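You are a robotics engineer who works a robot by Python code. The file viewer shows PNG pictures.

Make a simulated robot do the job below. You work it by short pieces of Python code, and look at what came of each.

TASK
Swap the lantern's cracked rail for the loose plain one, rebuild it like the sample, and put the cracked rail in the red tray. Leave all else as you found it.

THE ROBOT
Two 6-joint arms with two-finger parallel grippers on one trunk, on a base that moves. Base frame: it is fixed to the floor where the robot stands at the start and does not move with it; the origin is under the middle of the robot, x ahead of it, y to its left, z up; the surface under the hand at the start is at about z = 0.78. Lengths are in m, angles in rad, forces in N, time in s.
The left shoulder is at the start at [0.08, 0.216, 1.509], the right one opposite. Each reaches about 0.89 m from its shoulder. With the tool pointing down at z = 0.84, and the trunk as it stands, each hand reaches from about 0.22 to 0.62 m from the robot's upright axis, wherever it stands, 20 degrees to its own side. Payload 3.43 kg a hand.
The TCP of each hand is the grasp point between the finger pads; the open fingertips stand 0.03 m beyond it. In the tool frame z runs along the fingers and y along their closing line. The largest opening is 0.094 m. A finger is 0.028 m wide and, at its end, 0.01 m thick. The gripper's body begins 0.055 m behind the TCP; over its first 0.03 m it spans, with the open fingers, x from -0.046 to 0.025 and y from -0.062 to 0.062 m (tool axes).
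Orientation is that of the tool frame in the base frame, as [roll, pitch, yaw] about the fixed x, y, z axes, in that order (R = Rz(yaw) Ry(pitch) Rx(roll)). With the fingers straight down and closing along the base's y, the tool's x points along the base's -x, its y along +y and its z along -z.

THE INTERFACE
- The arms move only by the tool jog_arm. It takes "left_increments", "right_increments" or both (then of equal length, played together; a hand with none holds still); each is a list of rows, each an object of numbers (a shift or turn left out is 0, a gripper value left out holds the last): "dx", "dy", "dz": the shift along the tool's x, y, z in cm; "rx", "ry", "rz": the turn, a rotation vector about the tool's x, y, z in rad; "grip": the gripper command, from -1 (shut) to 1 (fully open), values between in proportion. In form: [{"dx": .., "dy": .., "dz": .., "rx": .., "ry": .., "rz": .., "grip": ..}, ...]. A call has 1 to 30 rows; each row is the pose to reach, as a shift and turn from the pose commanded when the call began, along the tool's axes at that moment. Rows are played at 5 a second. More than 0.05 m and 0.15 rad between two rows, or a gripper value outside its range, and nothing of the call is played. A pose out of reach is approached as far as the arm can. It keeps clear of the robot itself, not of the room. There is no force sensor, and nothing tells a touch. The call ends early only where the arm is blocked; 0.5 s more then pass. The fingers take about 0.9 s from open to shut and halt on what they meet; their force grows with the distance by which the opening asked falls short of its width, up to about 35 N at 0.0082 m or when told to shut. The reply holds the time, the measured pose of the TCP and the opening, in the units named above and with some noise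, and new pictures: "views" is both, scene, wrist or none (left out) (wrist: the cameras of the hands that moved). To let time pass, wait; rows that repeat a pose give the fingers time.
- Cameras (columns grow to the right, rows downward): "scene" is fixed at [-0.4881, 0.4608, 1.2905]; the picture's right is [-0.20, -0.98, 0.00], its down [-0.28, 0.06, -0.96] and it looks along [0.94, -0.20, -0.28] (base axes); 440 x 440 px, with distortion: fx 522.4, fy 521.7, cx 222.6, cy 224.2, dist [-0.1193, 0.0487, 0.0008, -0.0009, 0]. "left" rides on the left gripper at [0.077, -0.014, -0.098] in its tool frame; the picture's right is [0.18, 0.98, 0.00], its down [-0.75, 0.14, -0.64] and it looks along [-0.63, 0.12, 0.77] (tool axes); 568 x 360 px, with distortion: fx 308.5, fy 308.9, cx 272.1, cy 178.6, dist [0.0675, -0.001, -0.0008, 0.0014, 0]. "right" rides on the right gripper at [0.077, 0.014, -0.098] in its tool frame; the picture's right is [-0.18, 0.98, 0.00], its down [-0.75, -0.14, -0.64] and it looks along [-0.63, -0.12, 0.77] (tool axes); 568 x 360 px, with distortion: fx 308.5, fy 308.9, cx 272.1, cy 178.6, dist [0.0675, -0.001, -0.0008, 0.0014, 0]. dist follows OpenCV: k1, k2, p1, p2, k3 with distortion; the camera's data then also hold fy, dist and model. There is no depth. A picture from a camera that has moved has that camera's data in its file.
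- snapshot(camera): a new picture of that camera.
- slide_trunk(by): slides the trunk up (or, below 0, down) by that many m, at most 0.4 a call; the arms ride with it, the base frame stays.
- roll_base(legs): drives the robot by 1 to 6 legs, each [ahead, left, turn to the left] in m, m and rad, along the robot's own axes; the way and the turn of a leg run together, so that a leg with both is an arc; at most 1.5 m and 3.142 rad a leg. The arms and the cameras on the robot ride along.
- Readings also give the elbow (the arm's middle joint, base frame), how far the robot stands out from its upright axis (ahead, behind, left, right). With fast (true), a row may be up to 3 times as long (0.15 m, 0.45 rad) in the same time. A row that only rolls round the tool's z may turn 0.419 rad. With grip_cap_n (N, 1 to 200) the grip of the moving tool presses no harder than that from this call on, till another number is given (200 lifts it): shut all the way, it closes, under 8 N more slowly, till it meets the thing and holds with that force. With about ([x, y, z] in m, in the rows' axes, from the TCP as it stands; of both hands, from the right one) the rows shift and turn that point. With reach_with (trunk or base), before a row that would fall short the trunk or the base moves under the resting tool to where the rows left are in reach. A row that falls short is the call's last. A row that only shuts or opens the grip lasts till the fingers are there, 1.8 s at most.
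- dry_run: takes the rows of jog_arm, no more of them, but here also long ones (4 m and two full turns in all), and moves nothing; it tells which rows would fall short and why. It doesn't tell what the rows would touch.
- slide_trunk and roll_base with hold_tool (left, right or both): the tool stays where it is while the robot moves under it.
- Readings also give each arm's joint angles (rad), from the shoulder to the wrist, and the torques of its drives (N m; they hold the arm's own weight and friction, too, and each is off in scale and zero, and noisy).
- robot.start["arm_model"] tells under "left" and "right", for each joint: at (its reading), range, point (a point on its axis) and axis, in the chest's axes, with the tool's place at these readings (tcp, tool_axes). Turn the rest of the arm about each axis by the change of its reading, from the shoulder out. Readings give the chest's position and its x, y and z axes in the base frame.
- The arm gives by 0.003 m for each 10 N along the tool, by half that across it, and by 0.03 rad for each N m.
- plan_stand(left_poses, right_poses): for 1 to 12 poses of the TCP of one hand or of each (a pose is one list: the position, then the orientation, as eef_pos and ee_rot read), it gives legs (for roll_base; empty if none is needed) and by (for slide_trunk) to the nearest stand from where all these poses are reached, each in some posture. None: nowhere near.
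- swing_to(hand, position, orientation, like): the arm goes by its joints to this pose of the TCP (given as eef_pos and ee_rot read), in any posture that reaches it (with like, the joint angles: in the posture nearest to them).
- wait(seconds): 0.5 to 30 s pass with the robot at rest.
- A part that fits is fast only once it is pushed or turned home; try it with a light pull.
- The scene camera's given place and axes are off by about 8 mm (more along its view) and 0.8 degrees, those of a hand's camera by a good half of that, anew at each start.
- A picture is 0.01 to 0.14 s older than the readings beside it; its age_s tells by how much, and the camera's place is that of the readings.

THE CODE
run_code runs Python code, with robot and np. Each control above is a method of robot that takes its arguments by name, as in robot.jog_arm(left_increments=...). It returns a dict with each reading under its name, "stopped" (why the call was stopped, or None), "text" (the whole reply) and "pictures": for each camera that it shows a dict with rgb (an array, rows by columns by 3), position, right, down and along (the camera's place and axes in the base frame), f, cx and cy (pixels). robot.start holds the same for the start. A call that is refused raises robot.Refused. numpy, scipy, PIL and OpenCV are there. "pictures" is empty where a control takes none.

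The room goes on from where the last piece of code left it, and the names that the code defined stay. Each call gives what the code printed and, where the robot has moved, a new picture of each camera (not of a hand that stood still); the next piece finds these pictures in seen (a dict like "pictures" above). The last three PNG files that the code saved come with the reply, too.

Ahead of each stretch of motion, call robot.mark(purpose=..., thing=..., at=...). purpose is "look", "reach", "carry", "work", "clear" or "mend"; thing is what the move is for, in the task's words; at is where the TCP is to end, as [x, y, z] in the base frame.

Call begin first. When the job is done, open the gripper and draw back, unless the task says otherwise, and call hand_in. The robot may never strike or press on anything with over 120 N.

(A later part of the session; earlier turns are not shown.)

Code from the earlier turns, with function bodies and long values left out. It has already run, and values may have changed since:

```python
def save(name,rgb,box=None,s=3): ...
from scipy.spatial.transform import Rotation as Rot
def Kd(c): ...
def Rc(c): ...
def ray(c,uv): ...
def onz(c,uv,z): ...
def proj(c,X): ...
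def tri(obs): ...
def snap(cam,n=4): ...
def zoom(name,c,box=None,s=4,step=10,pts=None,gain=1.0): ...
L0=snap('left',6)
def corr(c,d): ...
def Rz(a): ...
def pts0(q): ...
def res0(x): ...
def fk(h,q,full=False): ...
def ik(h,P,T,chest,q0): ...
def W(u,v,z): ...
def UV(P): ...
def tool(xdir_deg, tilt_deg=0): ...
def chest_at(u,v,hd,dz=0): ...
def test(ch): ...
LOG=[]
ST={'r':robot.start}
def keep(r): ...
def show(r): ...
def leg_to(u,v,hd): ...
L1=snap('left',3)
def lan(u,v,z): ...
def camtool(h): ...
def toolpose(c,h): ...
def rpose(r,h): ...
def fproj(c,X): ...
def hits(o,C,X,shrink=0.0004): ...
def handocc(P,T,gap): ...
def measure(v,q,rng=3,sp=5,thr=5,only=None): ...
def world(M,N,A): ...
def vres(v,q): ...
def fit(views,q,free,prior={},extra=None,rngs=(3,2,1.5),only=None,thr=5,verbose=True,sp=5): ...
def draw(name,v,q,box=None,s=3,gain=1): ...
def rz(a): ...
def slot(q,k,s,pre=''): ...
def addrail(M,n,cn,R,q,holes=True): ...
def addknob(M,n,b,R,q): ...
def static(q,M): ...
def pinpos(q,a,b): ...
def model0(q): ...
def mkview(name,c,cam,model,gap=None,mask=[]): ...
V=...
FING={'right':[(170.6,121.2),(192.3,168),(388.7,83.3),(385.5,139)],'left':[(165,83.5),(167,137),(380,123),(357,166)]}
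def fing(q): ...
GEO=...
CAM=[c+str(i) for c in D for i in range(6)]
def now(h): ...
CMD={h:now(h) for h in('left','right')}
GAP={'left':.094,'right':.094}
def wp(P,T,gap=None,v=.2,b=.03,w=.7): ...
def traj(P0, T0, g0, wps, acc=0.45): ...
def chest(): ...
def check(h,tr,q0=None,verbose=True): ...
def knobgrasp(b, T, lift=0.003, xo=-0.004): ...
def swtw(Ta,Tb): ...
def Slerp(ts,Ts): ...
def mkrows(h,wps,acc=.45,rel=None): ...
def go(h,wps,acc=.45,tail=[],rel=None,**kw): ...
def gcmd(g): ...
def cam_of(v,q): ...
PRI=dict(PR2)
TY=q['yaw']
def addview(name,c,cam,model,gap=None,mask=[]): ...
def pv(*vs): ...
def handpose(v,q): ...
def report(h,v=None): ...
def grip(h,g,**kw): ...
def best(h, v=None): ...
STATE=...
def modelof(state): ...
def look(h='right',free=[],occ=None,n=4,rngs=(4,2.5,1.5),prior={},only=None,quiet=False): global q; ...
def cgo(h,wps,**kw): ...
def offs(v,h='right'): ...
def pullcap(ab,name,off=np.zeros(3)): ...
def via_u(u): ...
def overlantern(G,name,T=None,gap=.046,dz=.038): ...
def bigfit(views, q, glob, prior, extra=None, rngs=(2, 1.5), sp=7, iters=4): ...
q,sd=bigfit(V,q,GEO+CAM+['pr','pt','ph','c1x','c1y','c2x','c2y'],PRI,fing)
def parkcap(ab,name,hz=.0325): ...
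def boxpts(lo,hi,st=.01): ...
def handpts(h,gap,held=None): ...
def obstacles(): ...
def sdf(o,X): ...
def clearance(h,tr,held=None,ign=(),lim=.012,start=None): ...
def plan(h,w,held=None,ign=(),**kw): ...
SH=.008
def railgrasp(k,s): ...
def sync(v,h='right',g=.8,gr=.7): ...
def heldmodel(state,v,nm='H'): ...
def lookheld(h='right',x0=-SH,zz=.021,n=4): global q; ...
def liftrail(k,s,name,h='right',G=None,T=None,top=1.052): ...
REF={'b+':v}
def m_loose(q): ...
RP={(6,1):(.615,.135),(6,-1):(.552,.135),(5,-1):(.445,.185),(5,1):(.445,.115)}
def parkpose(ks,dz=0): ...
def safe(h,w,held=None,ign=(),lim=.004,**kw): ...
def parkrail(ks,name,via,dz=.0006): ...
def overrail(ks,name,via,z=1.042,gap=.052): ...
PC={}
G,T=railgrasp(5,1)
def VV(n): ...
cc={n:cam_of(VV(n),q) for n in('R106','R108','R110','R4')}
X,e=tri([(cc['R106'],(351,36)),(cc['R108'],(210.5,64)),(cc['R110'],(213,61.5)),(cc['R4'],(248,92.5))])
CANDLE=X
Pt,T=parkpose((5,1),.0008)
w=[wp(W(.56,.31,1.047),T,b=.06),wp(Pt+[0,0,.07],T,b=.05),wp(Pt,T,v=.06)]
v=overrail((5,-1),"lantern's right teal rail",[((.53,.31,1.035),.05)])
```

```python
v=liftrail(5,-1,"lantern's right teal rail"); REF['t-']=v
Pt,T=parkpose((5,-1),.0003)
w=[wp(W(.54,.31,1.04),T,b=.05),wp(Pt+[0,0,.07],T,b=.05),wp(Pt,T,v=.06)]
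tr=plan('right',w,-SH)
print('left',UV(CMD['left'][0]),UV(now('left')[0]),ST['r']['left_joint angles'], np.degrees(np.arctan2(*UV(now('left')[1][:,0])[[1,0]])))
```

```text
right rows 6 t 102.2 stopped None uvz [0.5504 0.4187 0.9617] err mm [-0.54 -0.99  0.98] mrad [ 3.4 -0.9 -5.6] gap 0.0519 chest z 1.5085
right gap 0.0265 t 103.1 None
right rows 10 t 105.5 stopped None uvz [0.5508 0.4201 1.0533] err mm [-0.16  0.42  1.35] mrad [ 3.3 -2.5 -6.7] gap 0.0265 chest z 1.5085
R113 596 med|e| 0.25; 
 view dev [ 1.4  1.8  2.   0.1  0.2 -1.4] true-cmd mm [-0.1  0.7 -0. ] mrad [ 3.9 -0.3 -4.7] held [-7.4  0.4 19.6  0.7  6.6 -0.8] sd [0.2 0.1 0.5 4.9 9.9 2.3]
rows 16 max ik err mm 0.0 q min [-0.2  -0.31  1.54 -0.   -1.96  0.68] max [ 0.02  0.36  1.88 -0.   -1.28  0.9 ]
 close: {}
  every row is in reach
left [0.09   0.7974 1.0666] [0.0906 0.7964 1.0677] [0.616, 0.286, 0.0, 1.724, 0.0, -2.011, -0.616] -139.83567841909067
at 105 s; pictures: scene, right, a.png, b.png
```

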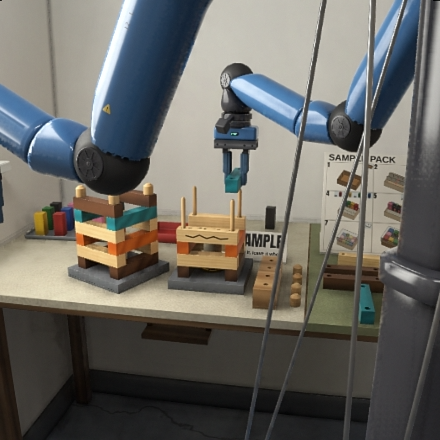

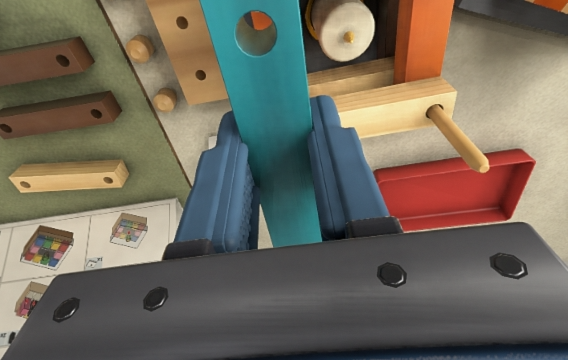

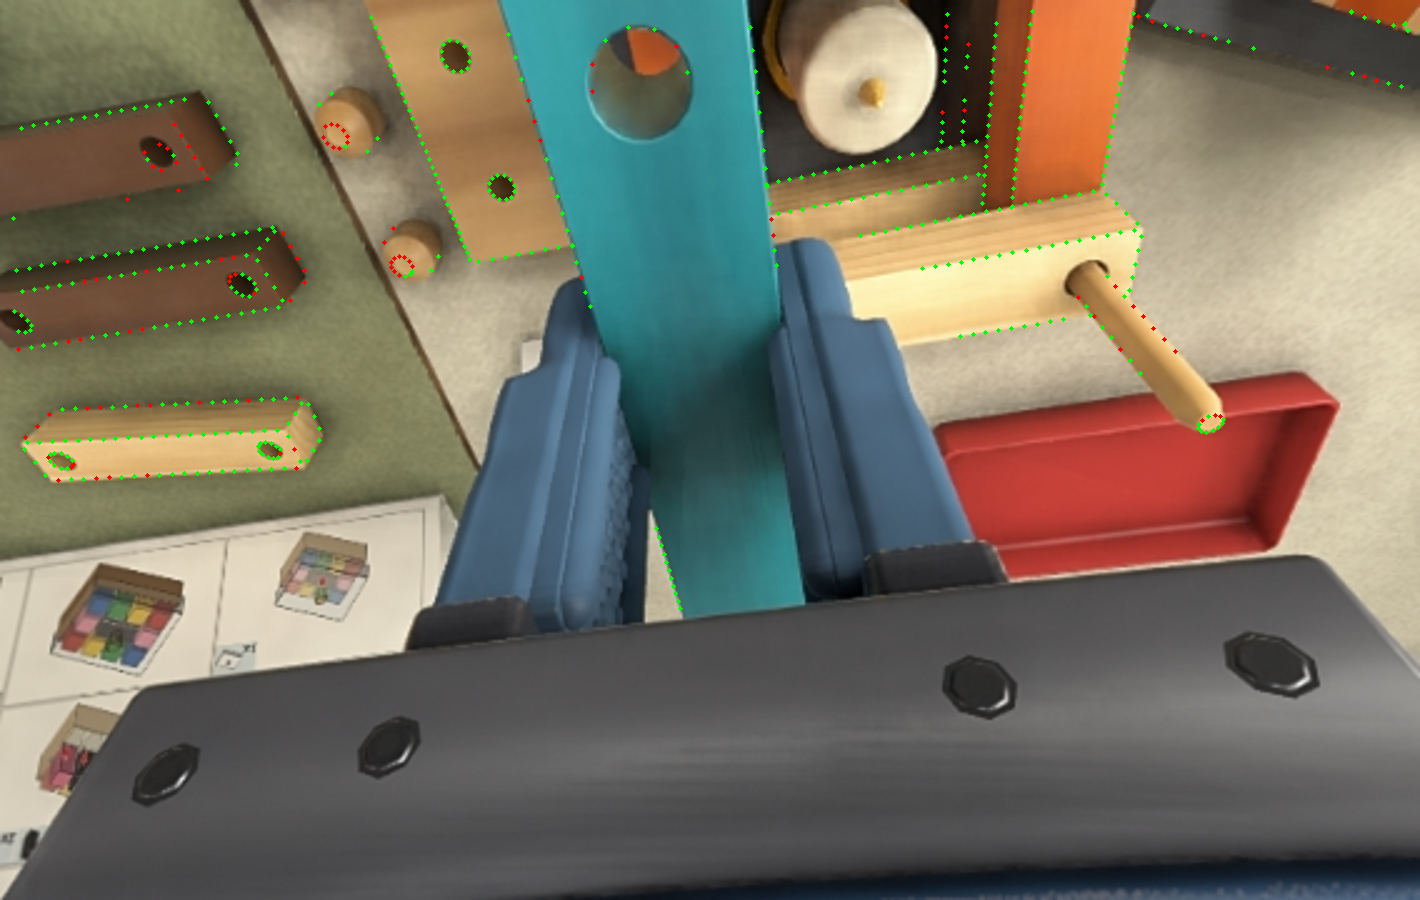

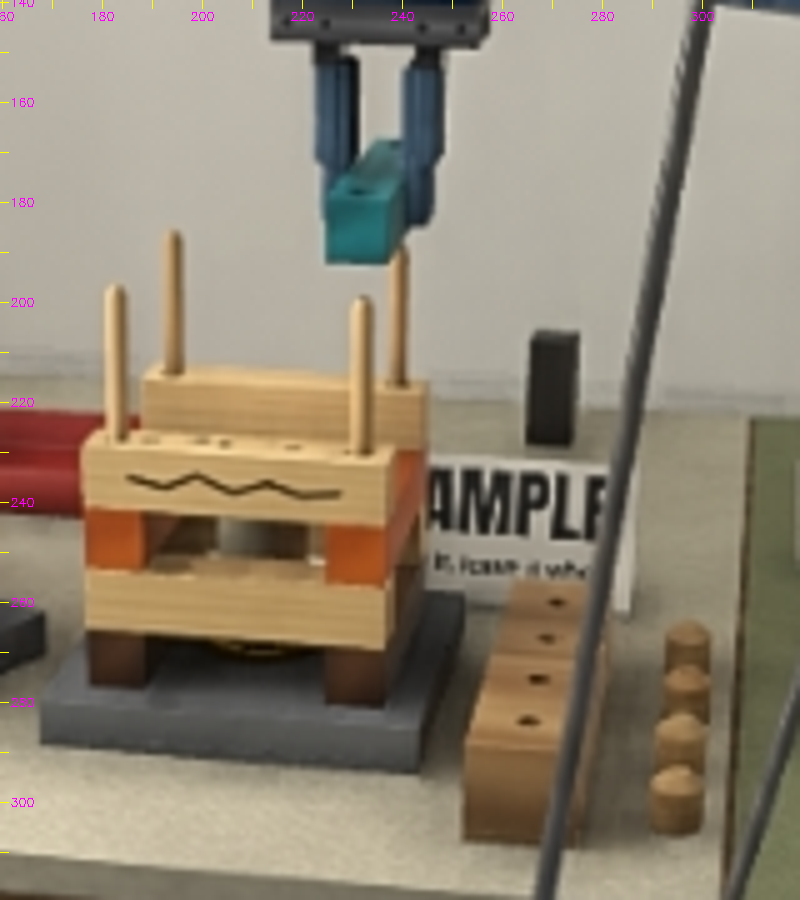

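```python
vl=VV('L0'); F=np.array([vl['P']+vl['T']@np.array([x,y,q['fz']]) for y in(-q['fg']/2,q['fg']/2) for x in (q['fw'],-q['fw'])]); pp=fproj(cam_of(vl,q),F); print(pp)
zoom('a.png',L1,(130,70,200,160),10,pts=pp,step=5,gain=1.3); zoom('b.png',L0,(340,110,420,190),10,pts=pp,step=5,gain=1.3)
CMD['left']=(np.mean([toolpose(L1,'left')[0],now('left')[0],rpose(ST['r'],'left')[0],rpose(LOG[-3],'left')[0]],0),Rot.from_matrix([toolpose(L1,'left')[1],now('left')[1],rpose(ST['r'],'left')[1]]).mean().as_matrix())
GC,TC=railgrasp(4,-1); U=GC.copy(); U[2]=1.045
wl=[wp(W(.30,.72,1.065),tool(240,0),.07,b=.1),wp(W(.42,.56,1.06),tool(262,0),.055,b=.06),wp(U,TC,.05)]
tr=plan('left',wl)
trl=traj(U,TC,.05,[wp(GC,TC,v=.08)]); clearance('left',trl,start=(U,TC)); 
```

```text
[[162.7948  85.228 ]
 [165.0703 139.4365]
 [376.1879 123.8094]
 [354.3423 169.6528]]
rows 16 max ik err mm 0.6 q min [-0.51  0.28  1.27 -0.   -2.01 -0.58] max [ 0.6   0.53  1.72  0.   -1.8   1.38]
 close: {}
  left hand would fall short: row 15, 16 (row 15: the arm would meet the other arm; short by 0.005 m and 0.0 rad; no clear posture reaches the last pose from here; it does with the base -0.071 m ahead a
 close: {('tips', 'r4-1'): (0.0112, 8.5), ('fing', 'r4-1'): (0.0112, 8.5)}
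at 105 s; pictures: scene, a.png, b.png
```

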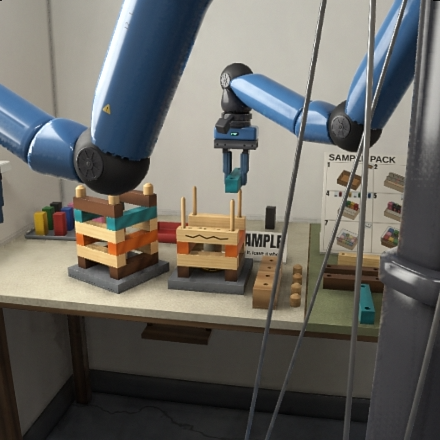

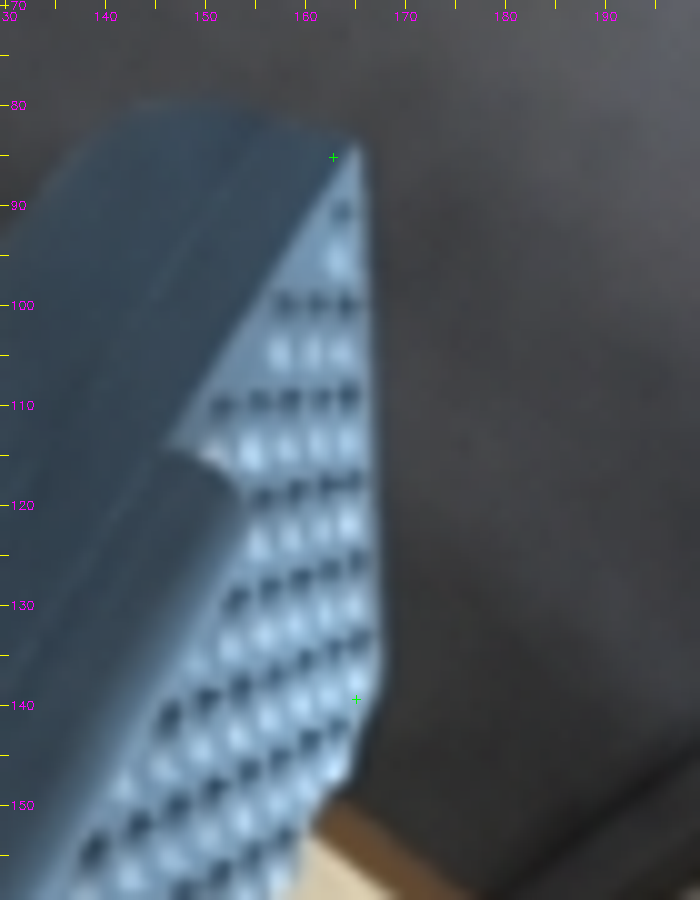

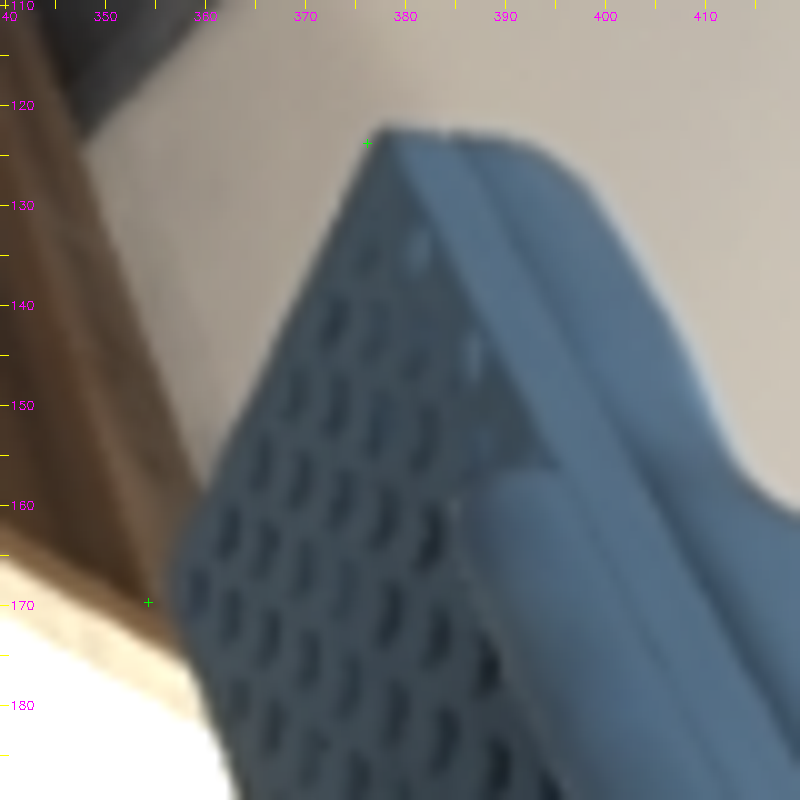

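```python
FING['left']=[(165.2,83.3),(167.5,137.3),(377.7,122),(356,167.5)]
def fing(q):
    o=[]
    for v in (VV('R1'),VV('L0')):
        P,T=handpose(v,q); F=np.array([P+T@np.array([x,y,q['fz']]) for y in(-q['fg']/2,q['fg']/2) for x in (q['fw'],-q['fw'])])
        o.append((fproj(cam_of(v,q),F)-FING[v['cam']]).ravel()/.5)
    return np.concatenate(o)
def go2(wl,wr,dl=0,dr=0,heldl=None,heldr=None,ignl=(),ignr=(),lim=.004):
    R={};E={};TR={}
    for h,w,d,held,ign in(('left',wl,dl,heldl,ignl),('right',wr,dr,heldr,ignr)):
        rows,tr,end=mkrows(h,w,rel=CMD[h]); res=clearance(h,tr,held,ign); assert all(a>=lim for a,i in res.values()),'too close'
        R[h]=[dict(grip=gcmd(GAP[h]))]*d+rows; E[h]=end; TR[h]=tr
    n=max(len(a) for a in R.values()); assert n<=30,n
    for h in R: R[h]=R[h]+[R[h][-1]]*(n-len(R[h]))
    d=robot.dry_run(left_increments=R['left'],right_increments=R['right'])
    if 'would fall short' in d['text']: raise Exception(d['text'])
    r=keep(robot.jog_arm(left_increments=R['left'],right_increments=R['right']))
    for h in R:
        GAP[h]=TR[h][-1][2]; P,T=now(h); CMD[h]=E[h] if not r['stopped'] else (P,T)
        print(h,'rows',n,'t',r['t'],'stopped',r['stopped'],'uvz',UV(P),'err mm',np.round(UV(P-E[h][0])*1000,1),'gap',r[h+'_finger_gap'],'chest z',r['chest position'][2])
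    if r['stopped']: print(r['text'])
    return r
Pt,T=parkpose((5,-1),-.0003)
wr=[wp(W(.54,.31,1.04),T,b=.05),wp(Pt+[0,0,.07],T,b=.05),wp(Pt,T,v=.06)]
wl=[wp(W(.30,.72,1.06),tool(240,0),.07,b=.1),wp(W(.42,.56,1.055),tool(262,0),.055,b=.06),wp(U,TC,.05)]
robot.mark(purpose='carry',thing='right teal rail',at=[float(a) for a in Pt])
r=go2(wl,wr,heldr=-SH)
robot.mark(purpose='clear',thing='right teal rail',at=[float(a) for a in Pt+[0,0,.06]]); grip('right',.046); PC['tr']=snap('right',3)
q['trx'],q['try']=W(*RP[(5,-1)],0)[:2]; q['tra']=TY; STATE['rails'][(5,-1)]=('table','tr')
v=look('left',rngs=(7,4,2.5,1.5)); draw('a.png',v,q,None,2.5)
```

```text
close: {}
 close: {}
left rows 17 t 109.3 stopped None uvz [0.5034 0.4653 1.0459] err mm [ 1.6 -3.4  0.9] gap 0.0503 chest z 1.5086
right rows 17 t 109.3 stopped None uvz [0.4365 0.185  0.8177] err mm [-0.5  0.   1.6] gap 0.0265 chest z 1.5086
right gap 0.0459 t 110.0 None
L114 542 med|e| 0.22; 
 view dev [0.1 1.  0.9 0.2 2.8 0. ] true-cmd mm [ 1.1 -0.8  1. ] mrad [ 2.1  1.8 -2.9] {}
at 110 s; pictures: scene, right, left, a.png
```

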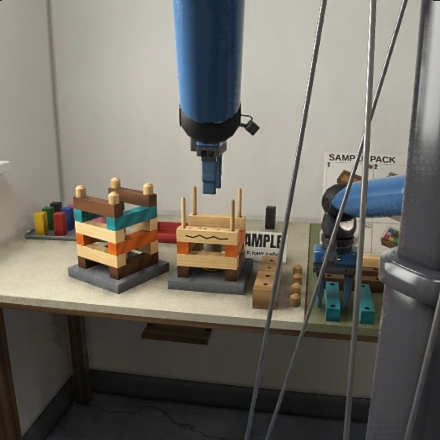

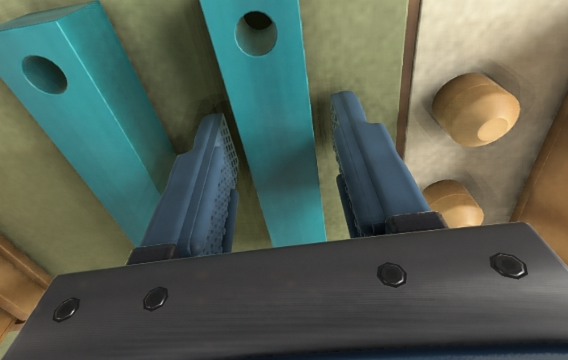

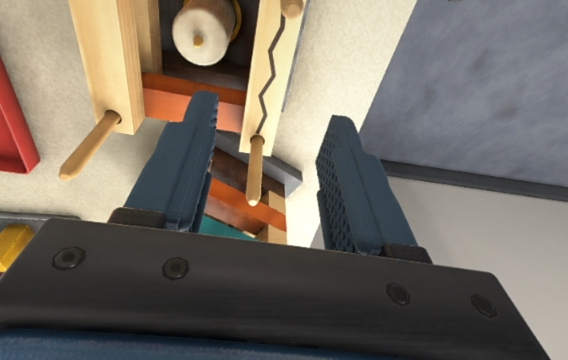

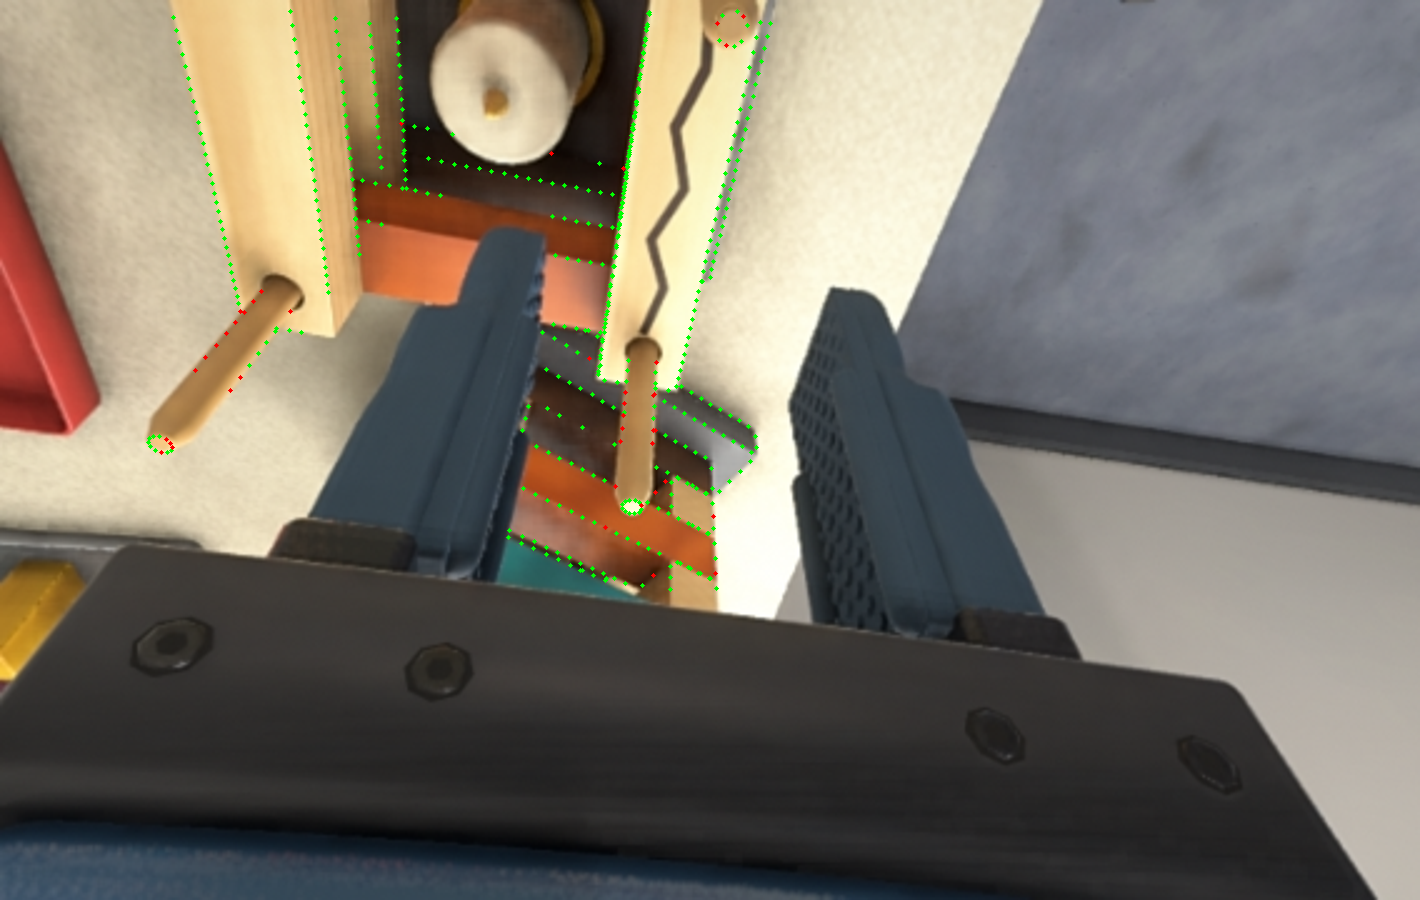

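```python
STATEb=STATE
vv_=addview('R115',PC['tr'],'right',modelof(STATE),.046); V.append(vv_)
PK=[n+k for n in('bf','bn','tl','tr') for k in 'xya']+[c+k for c in('c1','c2','c3','c4') for k in 'xy']
q,_=fit([vv_],q,['trx','try','tra','tlx','tly','tla','c4x','c4y','c3x','c3y'],PRI,rngs=(8,5,2))
vl=VV('L114'); q,sd=bigfit(V,q,GEO+CAM+['pr','pt','ph']+PK,PRI,fing,rngs=(3,2,1.5))
print({k:(round(float(q[k]),4),round(float(sd[k]),4)) for k in GEO+CAM+['pr','pt','ph']})
for n in('bf','bn','tl','tr','c1','c2','c3','c4'): print(n,UV([q[n+'x'],q[n+'y'],0])[:2],round(q.get(n+'a',0)-TY,4),sd[n+'x'])
print('left true-cmd',UV(offs(vl,'left')),'hand',UV(handpose(vl,q)[0]),'target',UV(railgrasp(4,-1)[0]))
def tablegrasp(x,y,a,xd):
    d=np.degrees(a-TY); d=d+180*round((xd-d)/180); T=tool(d,0); return np.array([x,y,q['z0']+q['h']+.006])+T[:,0]*SH,T
GL,TL=tablegrasp(q['rx'],q['ry'],q['ryaw']+np.pi/2,270); print(UV(GL))
Pc,Tc=CMD['right']
wr=[wp(Pc+[0,0,.06],Tc,b=.04),wp(W(.60,.11,.895),tool(240,0),.05,b=.06),wp(GL+[0,0,.05],TL,.052)]
tr=plan('right',wr); clearance('right',[(GL,TL,.052)],start=(GL+[0,0,.05],TL),lim=.03)
```

```text
R115 274 med|e| 0.37; 
S1 0.20 []
S0 0.21 []
R0 0.14 [ 1.6  0.8 -0.8 -0.   0.2  0. ]
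R1 0.18 [-0.2 -0.8 -1.  -0.3 -0.8  0.5]
L0 0.15 [-0.4 -0.3  0.4 -0.6 -0.2 -0. ]
R2 0.21 [ 1.2  0.3  0.5 -0.5 -0.6  0.5]
R3 0.24 [ 0.4 -0.6  0.7  0.1 -0.9 -0.1]
R4 0.23 [ 0.9  0.7  0.9 -0.6  0.7 -1.2]
R101 0.23 [ 0.3 -1.1 -0.8 -0.1  1.1 -0.2]
R102 0.20 [ 0.5 -1.4 -0.5  0.8  0.1  0.5]
R103 0.18 [-1.6 -0.1  0.9 -0.  -0.4  0.4]
R104 0.25 [-1.7 -0.5  0.1  0.2 -0.4 -0.6]
R105 0.22 [ 0.4  1.1  0.8  0.4 -0.6 -0.1]
R106 0.21 [-1.1  0.8  0.3 -0.9 -0.9  0.2]
R108 0.17 [-1.3  0.2  0.6  0.4  0.4  0.6]
R110 0.21 [-1.1 -0.3 -0.6  0.1  0.3  1.8]
R112 0.18 [ 1.6 -0.6 -0.6  0.6 -0.5 -0.7]
L114 0.20 [ 0.7  0.9  0.5 -0.8  1.3 -0.1]
R115 0.18 [ 2.6 -2.4  0.9  0.3  0.7 -1.3]
{'x': (0.6992, 0.0002), 'y': (0.2248, 0.0002), 'yaw': (-0.3947, 0.001), 'z0': (0.7807, 0.0006), 'B': (0.1801, 0.0002), 'bh': (0.0239, 0.0001), 'Lr': (0.1416, 0.0002), 'w': (0.0277, 0.0), 'h': (0.0301, 0.0), 'p': (0.114, 0.0001), 'sx': (0.7705, 0.0003), 'sy': (0.4516, 0.0003), 'syaw': (-0.8322, 0.001), 'bx': (0.5998, 0.0003), 'by': (0.111, 0.0002), 'byaw': (-0.3921, 0.0013), 'bz': (0.0459, 0.0002), 'bp': (0.05, 0.0001), 'bL': (0.21, 0.0005), 'bW': (0.0502, 0.0001), 'rx': (0.6866, 0.0005), 'ry': (-0.1836, 0.0005), 'ryaw': (-0.5157, 0.0022), 'hr': (0.0062, 0.0), 'bhr': (0.0053, 0.0001), 'kr': (0.012, 0.0), 'kh': (0.0271, 0.0001), 'kt': (0.005, 0.0), 'fg': (0.0965, 0.0004), 'fw': (0.0138, 0.0001), 'fz': (0.0299, 0.0003), 'scene0': (-0.0109, 0.001), 'scene1': (0.0137, 0.0014), 'scene2': (-0.003, 0.0004), 'scene3': (-0.0031, 0.0017), 'scene4': (0.0028, 0.0013), 'scene5': (0.0087, 0.0013), 'right0': (0.0024, 0.0006), 'right1': (-0.0005, 0.0007), 'right2': (-0.0005, 0.0009), 'right3': (-0.0036, 0.0001), 'right4': (0.0007, 0.0002), 'right5': (0.0031, 0.0005), 'left0': (-0.0023, 0.0015), 'left1': (0.0036, 0.0015), 'left2': (-0.0067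, 0.0013), 'left3': (0.0005, 0.0003), 'left4': (0.0006, 0.0003), 'left5': (0.0004, 0.0006), 'pr': (0.005, 0.0), 'pt': (0.0026, 0.0), 'ph': (0.0134, 0.0001)}
bf [0.6142 0.1343] 1.5699 0.0004252217071766315
bn [0.5527 0.1352] 1.5749 0.00043719747197884724
tl [0.4448 0.1168] 0.0009 0.0005558725058676547
tr [0.4447 0.1861] -0.0059 0.0005382426530723226
c1 [0.6203 0.2687] 0.3944 0.00037452106385570366
c2 [0.5598 0.2663] 0.3944 0.0003266769652747103
c3 [3.485  2.0521] 0.3944 0.01
c4 [0.4395 0.2663] 0.3944 0.0005793134417260633
left true-cmd [ 0.0008 -0.0026  0.0009] hand [0.5027 0.4662 1.0459] target [0.5021 0.4682 0.9308]
[0.7034 0.0863 0.8167]
rows 15 max ik err mm 0.0 q min [ 0.02 -0.3   1.04 -0.   -1.53 -1.34] max [ 0.59  0.31  1.76 -0.   -1.3   0.68]
 close: {('tips', 'tr'): (0.0079, 1.0), ('fing', 'tr'): (0.009, 0.0)}
  every row is in reach
 close: {('tips', 'loose'): (0.0122, 0.5), ('fing', 'loose'): (0.0122, 0.5)}
at 110 s; pictures: scene
```

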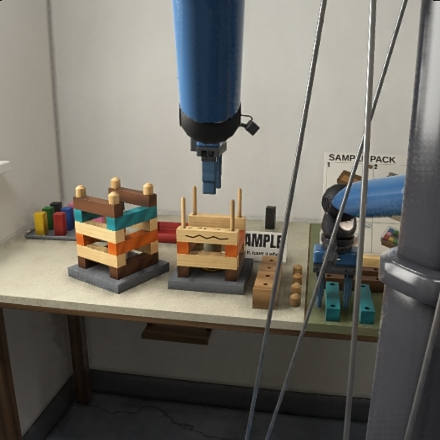

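```python
q['c3x'],q['c3y']=W(.4995,.268,0)[:2]; z0=q['z0']
_ob=obstacles
def obstacles():
    M=_ob(); M['board']=M.pop('poster'); M['candle']=('cyl',np.array([CANDLE[0],CANDLE[1],.84]),np.eye(3),(.024,.024,.038)); return M
sync(vl,'left',.9,.5)
GC,TC=railgrasp(4,-1)
clearance('right',[(GL,TL,.052)],start=(GL+[0,0,.05],TL),lim=.03)
robot.mark(purpose='reach',thing='cracked rail',at=[float(a) for a in GC])
r=go2([wp(GC,TC,v=.05)],wr)
v=look('left'); print(UV(handpose(v,q)[0]-GC)); draw('a.png',v,q,None,2.5); vl2=v
v=look('right',['rx','ry','ryaw'],prior={k:(q[k],.003) for k in('rx','ry','ryaw')}); draw('b.png',v,q,None,2.5); vr2=v
```

```text
close: {('tips', 'loose'): (0.0122, 0.5), ('fing', 'loose'): (0.0122, 0.5), ('body', 'board'): (0.019, 0.5)}
 close: {('tips', 'r4-1'): (0.0111, 10.0), ('fing', 'r4-1'): (0.0112, 12.5)}
 close: {('tips', 'tr'): (0.0079, 1.0), ('fing', 'tr'): (0.009, 0.0)}
left rows 15 t 113.6 stopped None uvz [0.5022 0.4686 0.9297] err mm [ 0.1  0.3 -1.1] gap 0.0503 chest z 1.5085
right rows 15 t 113.6 stopped None uvz [0.7021 0.0863 0.8662] err mm [-1.3 -0.  -0.5] gap 0.0518 chest z 1.5085
L115 375 med|e| 0.25; 
 view dev [-0.7 -0.1 -0.1 -0.4  1.4  0.9] true-cmd mm [-0.8  1.5 -0.2] mrad [ 1.4  0.6 -5. ] {}
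[-0.0008  0.0015 -0.0002]
R116 323 med|e| 0.20; 
 view dev [ 2.2 -6.  -0.4  0.2  0.6  0.3] true-cmd mm [-1.4  0.6 -0.2] mrad [ 5.1 -2.8 -5. ] {'rx': (np.float64(0.6865), np.float64(0.0001)), 'ry': (np.float64(-0.1834), np.float64(0.0001)), 'ryaw': (np.float64(-0.5157), np.float64(0.0008))}
at 114 s; pictures: scene, right, left, a.png, b.png
```

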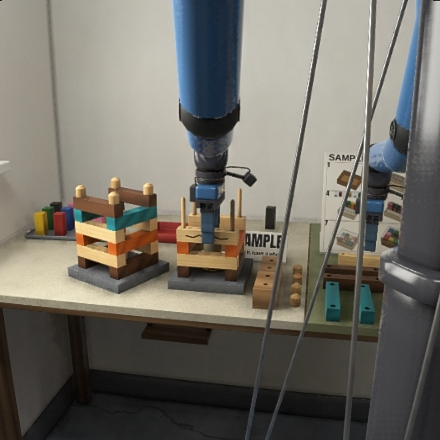

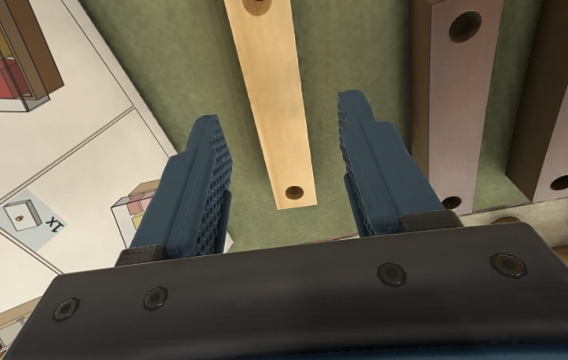

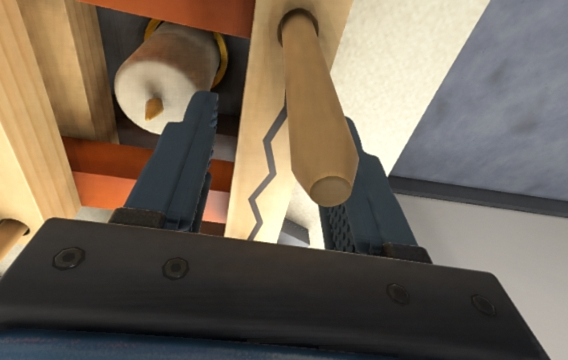

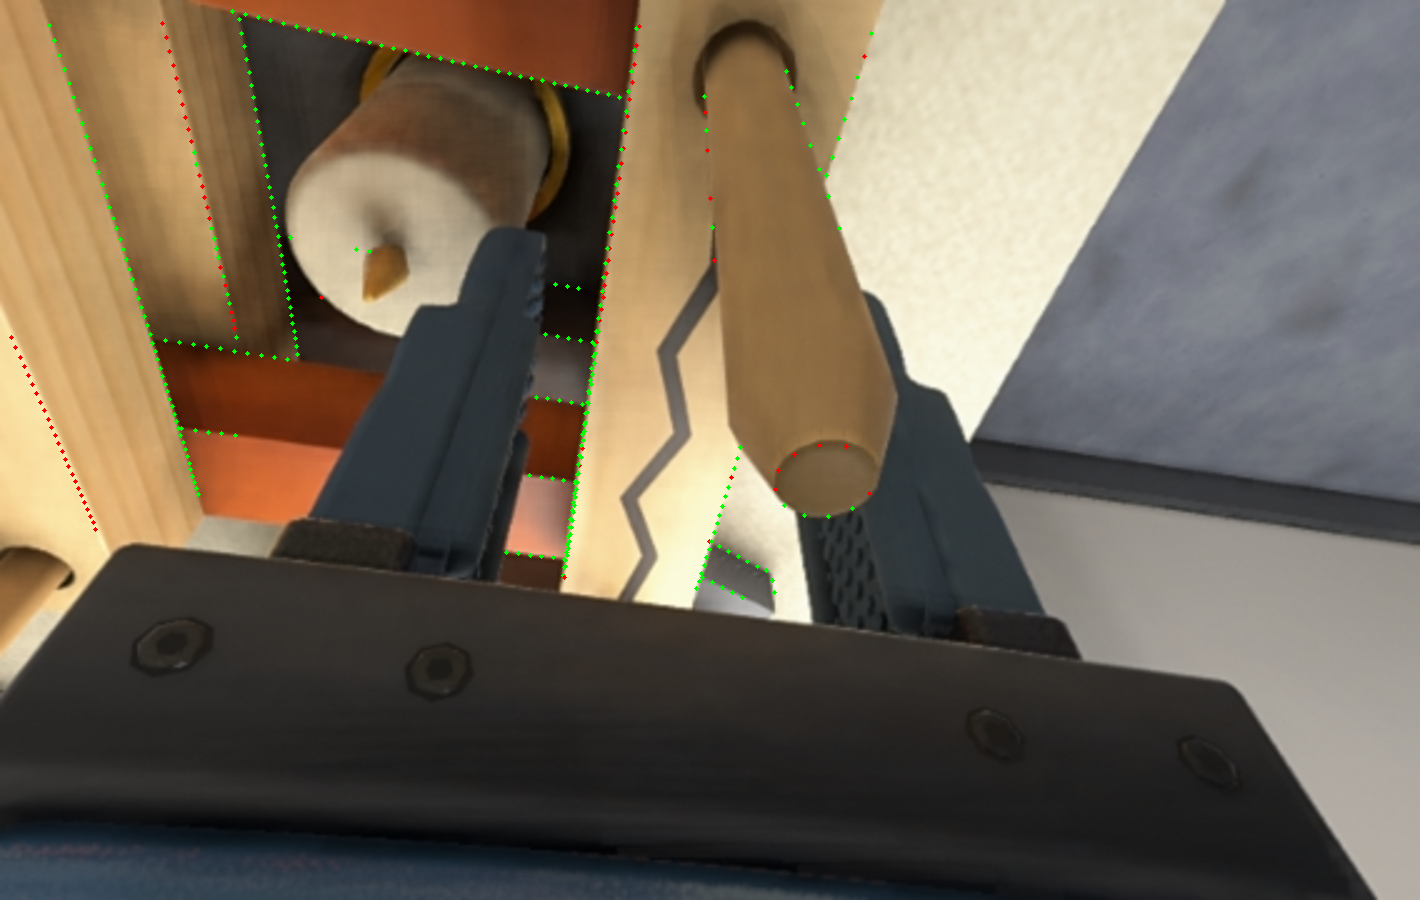

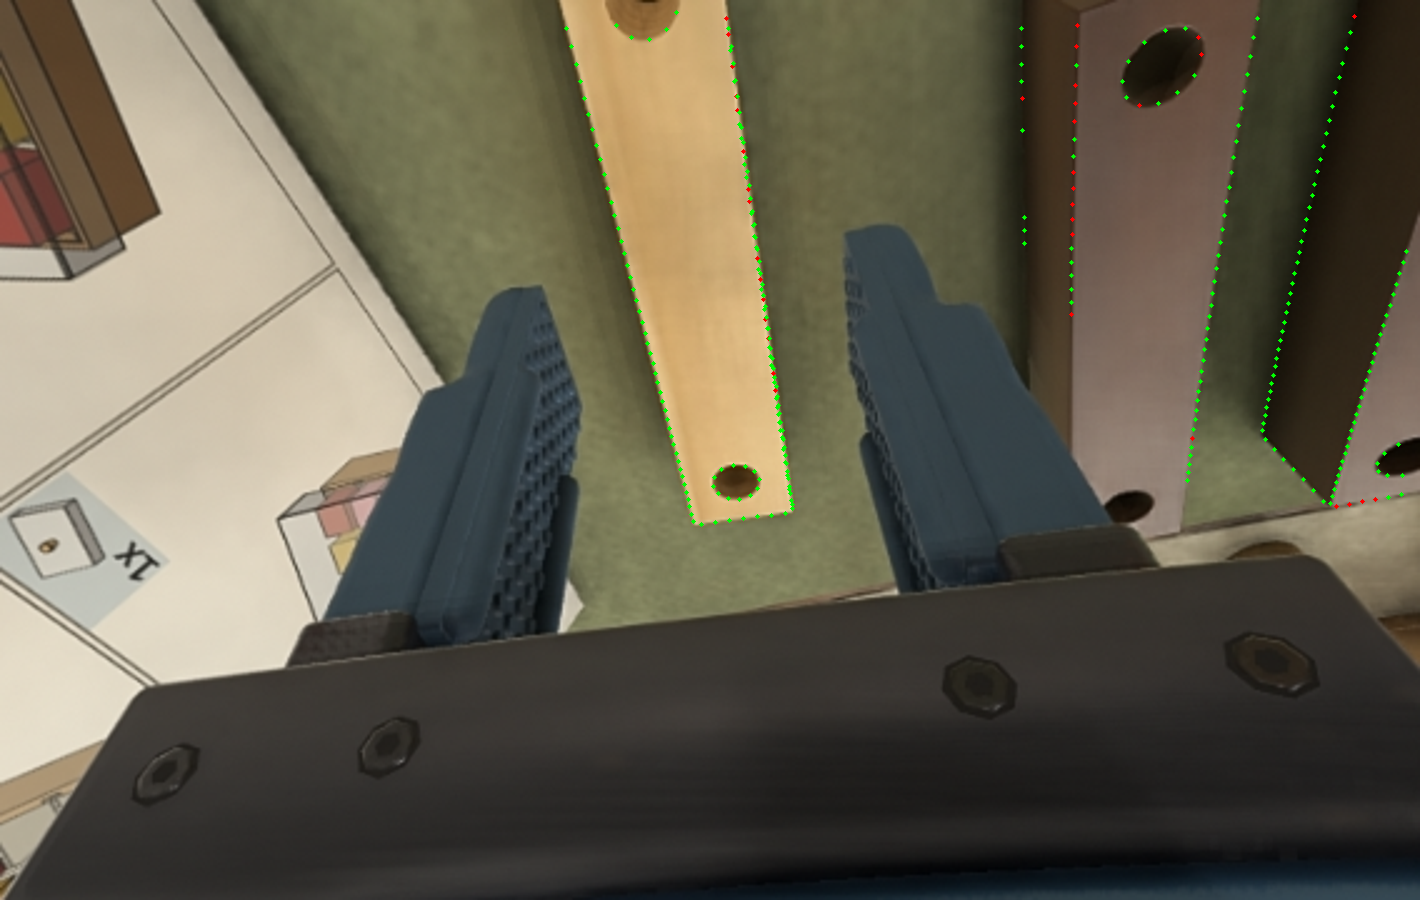

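```python
sync(vr2,'right',.8,.4)
GL,TL=tablegrasp(q['rx'],q['ry'],q['ryaw']+np.pi/2,270)
grip('left',0); STATE['rails'][(4,-1)]=('hand',None)
Pc,Tc=CMD['left']; U=Pc.copy(); U[2]=1.052
robot.mark(purpose='work',thing='cracked rail',at=[float(a) for a in U])
r=go2([wp(U,Tc,v=.05)],[wp(GL,TL,v=.06)])
v=lookheld('left'); draw('a.png',v,q,None,2.5); zoom('b.png',snap('scene',4),(160,140,320,320),5)
```

```text
left gap 0.0269 t 114.6 None
 close: {}
 close: {('tips', 'loose'): (0.0117, 2.0)}
left rows 13 t 117.6 stopped None uvz [0.5037 0.4697 1.0517] err mm [ 1.5  1.5 -0.3] gap 0.0269 chest z 1.5085
right rows 13 t 117.6 stopped None uvz [0.7023 0.0854 0.8175] err mm [-1.  -1.1  0.7] gap 0.0518 chest z 1.5085
L117 343 med|e| 0.15; 
 view dev [-0.5  3.4  1.6 -1.2  0.   0.2] true-cmd mm [ 0.3  1.  -0. ] mrad [-0.5  5.   4.7] held [-6.4 -0.3 20.2  2.2  2.   0.9] sd [0.2 0.1 0.4 1.7 8.5 2.1]
at 118 s; pictures: scene, right, left, a.png, b.png
```

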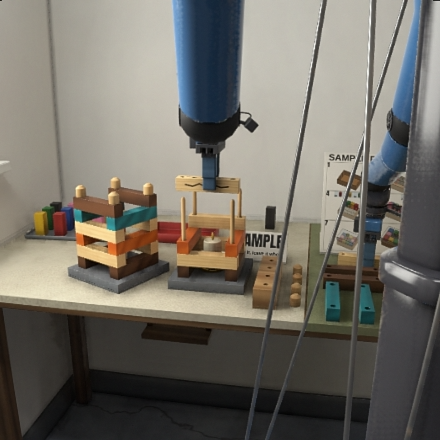

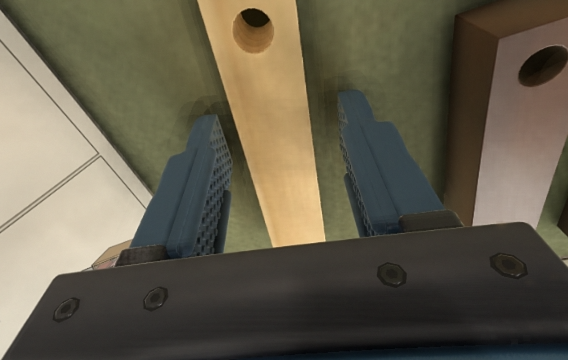

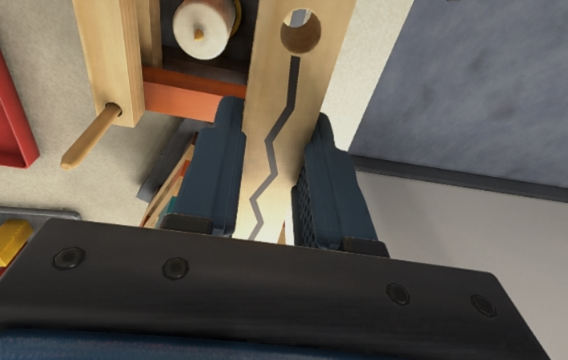

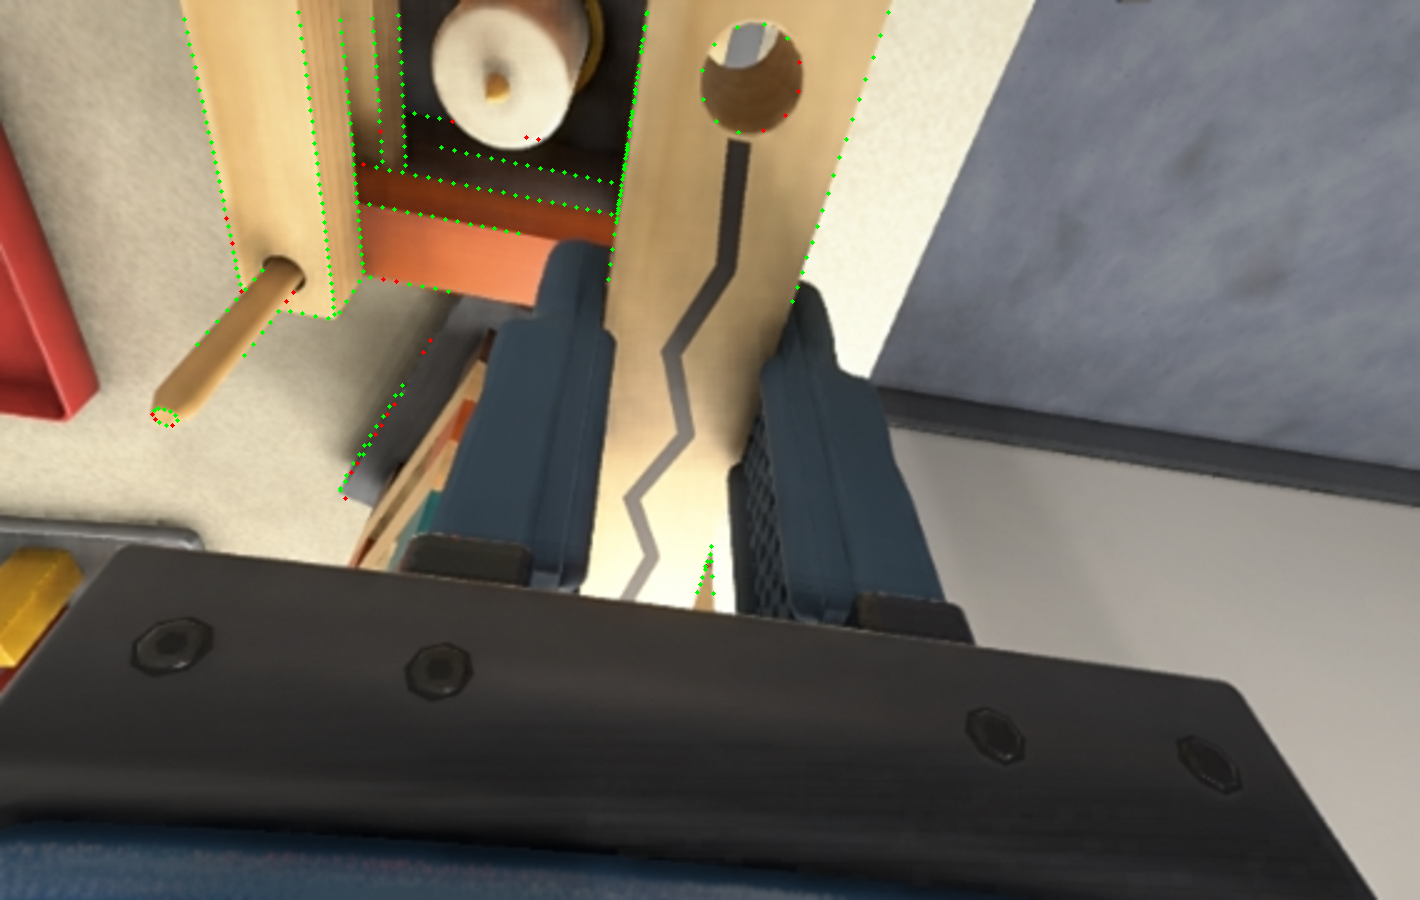

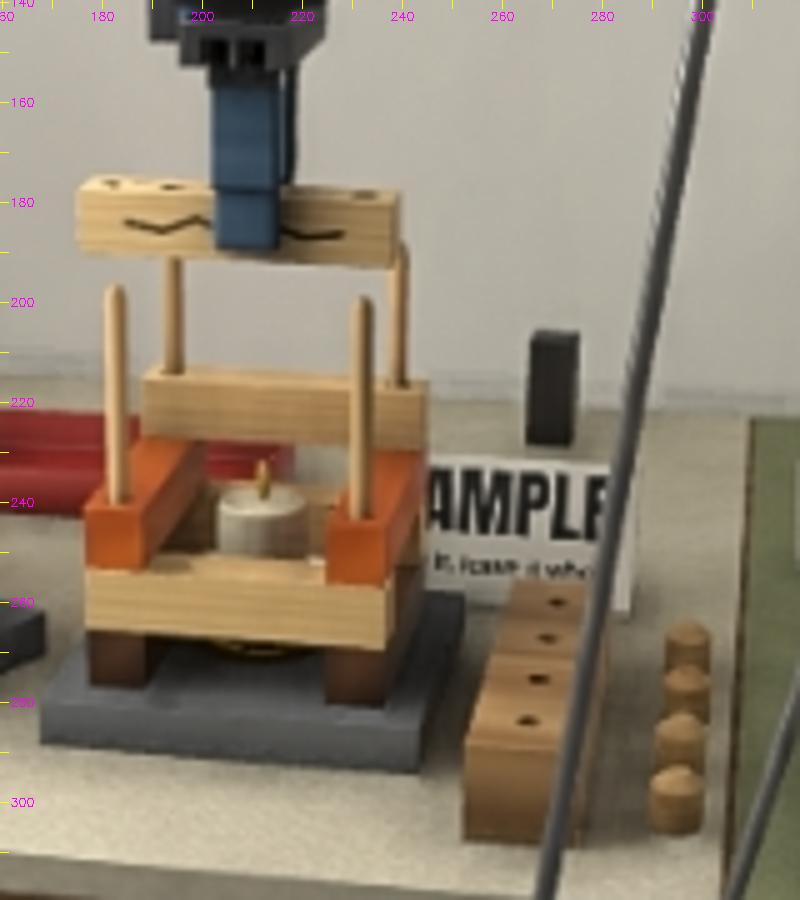

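```python
grip('right',0); STATE['loose']=False
G,T=railgrasp(4,-1); U=G.copy(); U[2]=1.046; Pc,Tc=CMD['right']
wl=[wp(W(.40,.58,1.058),TC,b=.08),wp(W(.21,.78,1.055),TC)]
wr=[wp(Pc+[0,0,.07],Tc,b=.04),wp(W(.57,.26,1.046),T,b=.06),wp(U,T)]
robot.mark(purpose='carry',thing='loose plain rail',at=[float(a) for a in G])
r=go2(wl,wr,heldl=-.0064,heldr=-SH)
v=lookheld('right'); draw('a.png',v,q,None,2.5)
def railerr(v,ks):
    M=v['model'](q); o=[]
    k,s=ks; ends=[(e,s) for e in(-1,1)] if k%2 else [(s,e) for e in(-1,1)]
    _,cn,R,hf=M['held']; H=[cn+R@np.array([e*q['p']/2,0,-q['h']/2]) for e in(-1,1)]
    for ab in ends:
        tip=pinpos(q,*ab)+[0,0,q['ph']]; d=min([a-tip for a in H],key=np.linalg.norm); o.append(d); print('  hole - post',ab,np.round(UV(d)*1000,1))
    return np.mean(o,0)
e=railerr(v,(4,-1)); S=snap('scene',6); zoom('b.png',S,(165,150,255,250),10)
```

```text
right gap 0.027 t 118.5 None
 close: {}
 close: {('held', 'P-1-1'): (0.0111, 13.0), ('held', 'P-1+1'): (0.0111, 14.5)}
left rows 16 t 122.2 stopped None uvz [0.2094 0.7824 1.0521] err mm [-0.6  2.4 -2.9] gap 0.0269 chest z 1.5085
right rows 16 t 122.2 stopped None uvz [0.5025 0.4681 1.0462] err mm [ 0.3 -0.1  0.2] gap 0.027 chest z 1.5085
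R118 297 med|e| 0.20; 
 view dev [ 0.1  0.6  2.7  0.3  0.4 -0. ] true-cmd mm [0.5 0.3 0.2] mrad [ 0.6  1.1 -5.8] held [-7.2  0.3 20.2  0.5  4.3  3.5] sd [ 0.2  0.1  0.5  4.9 10.   2.3]
  hole - post (-1, -1) [-0.3 -0.5 12.9]
  hole - post (-1, 1) [ 0.7 -0.5 12.5]
at 122 s; pictures: scene, right, left, a.png, b.png
```

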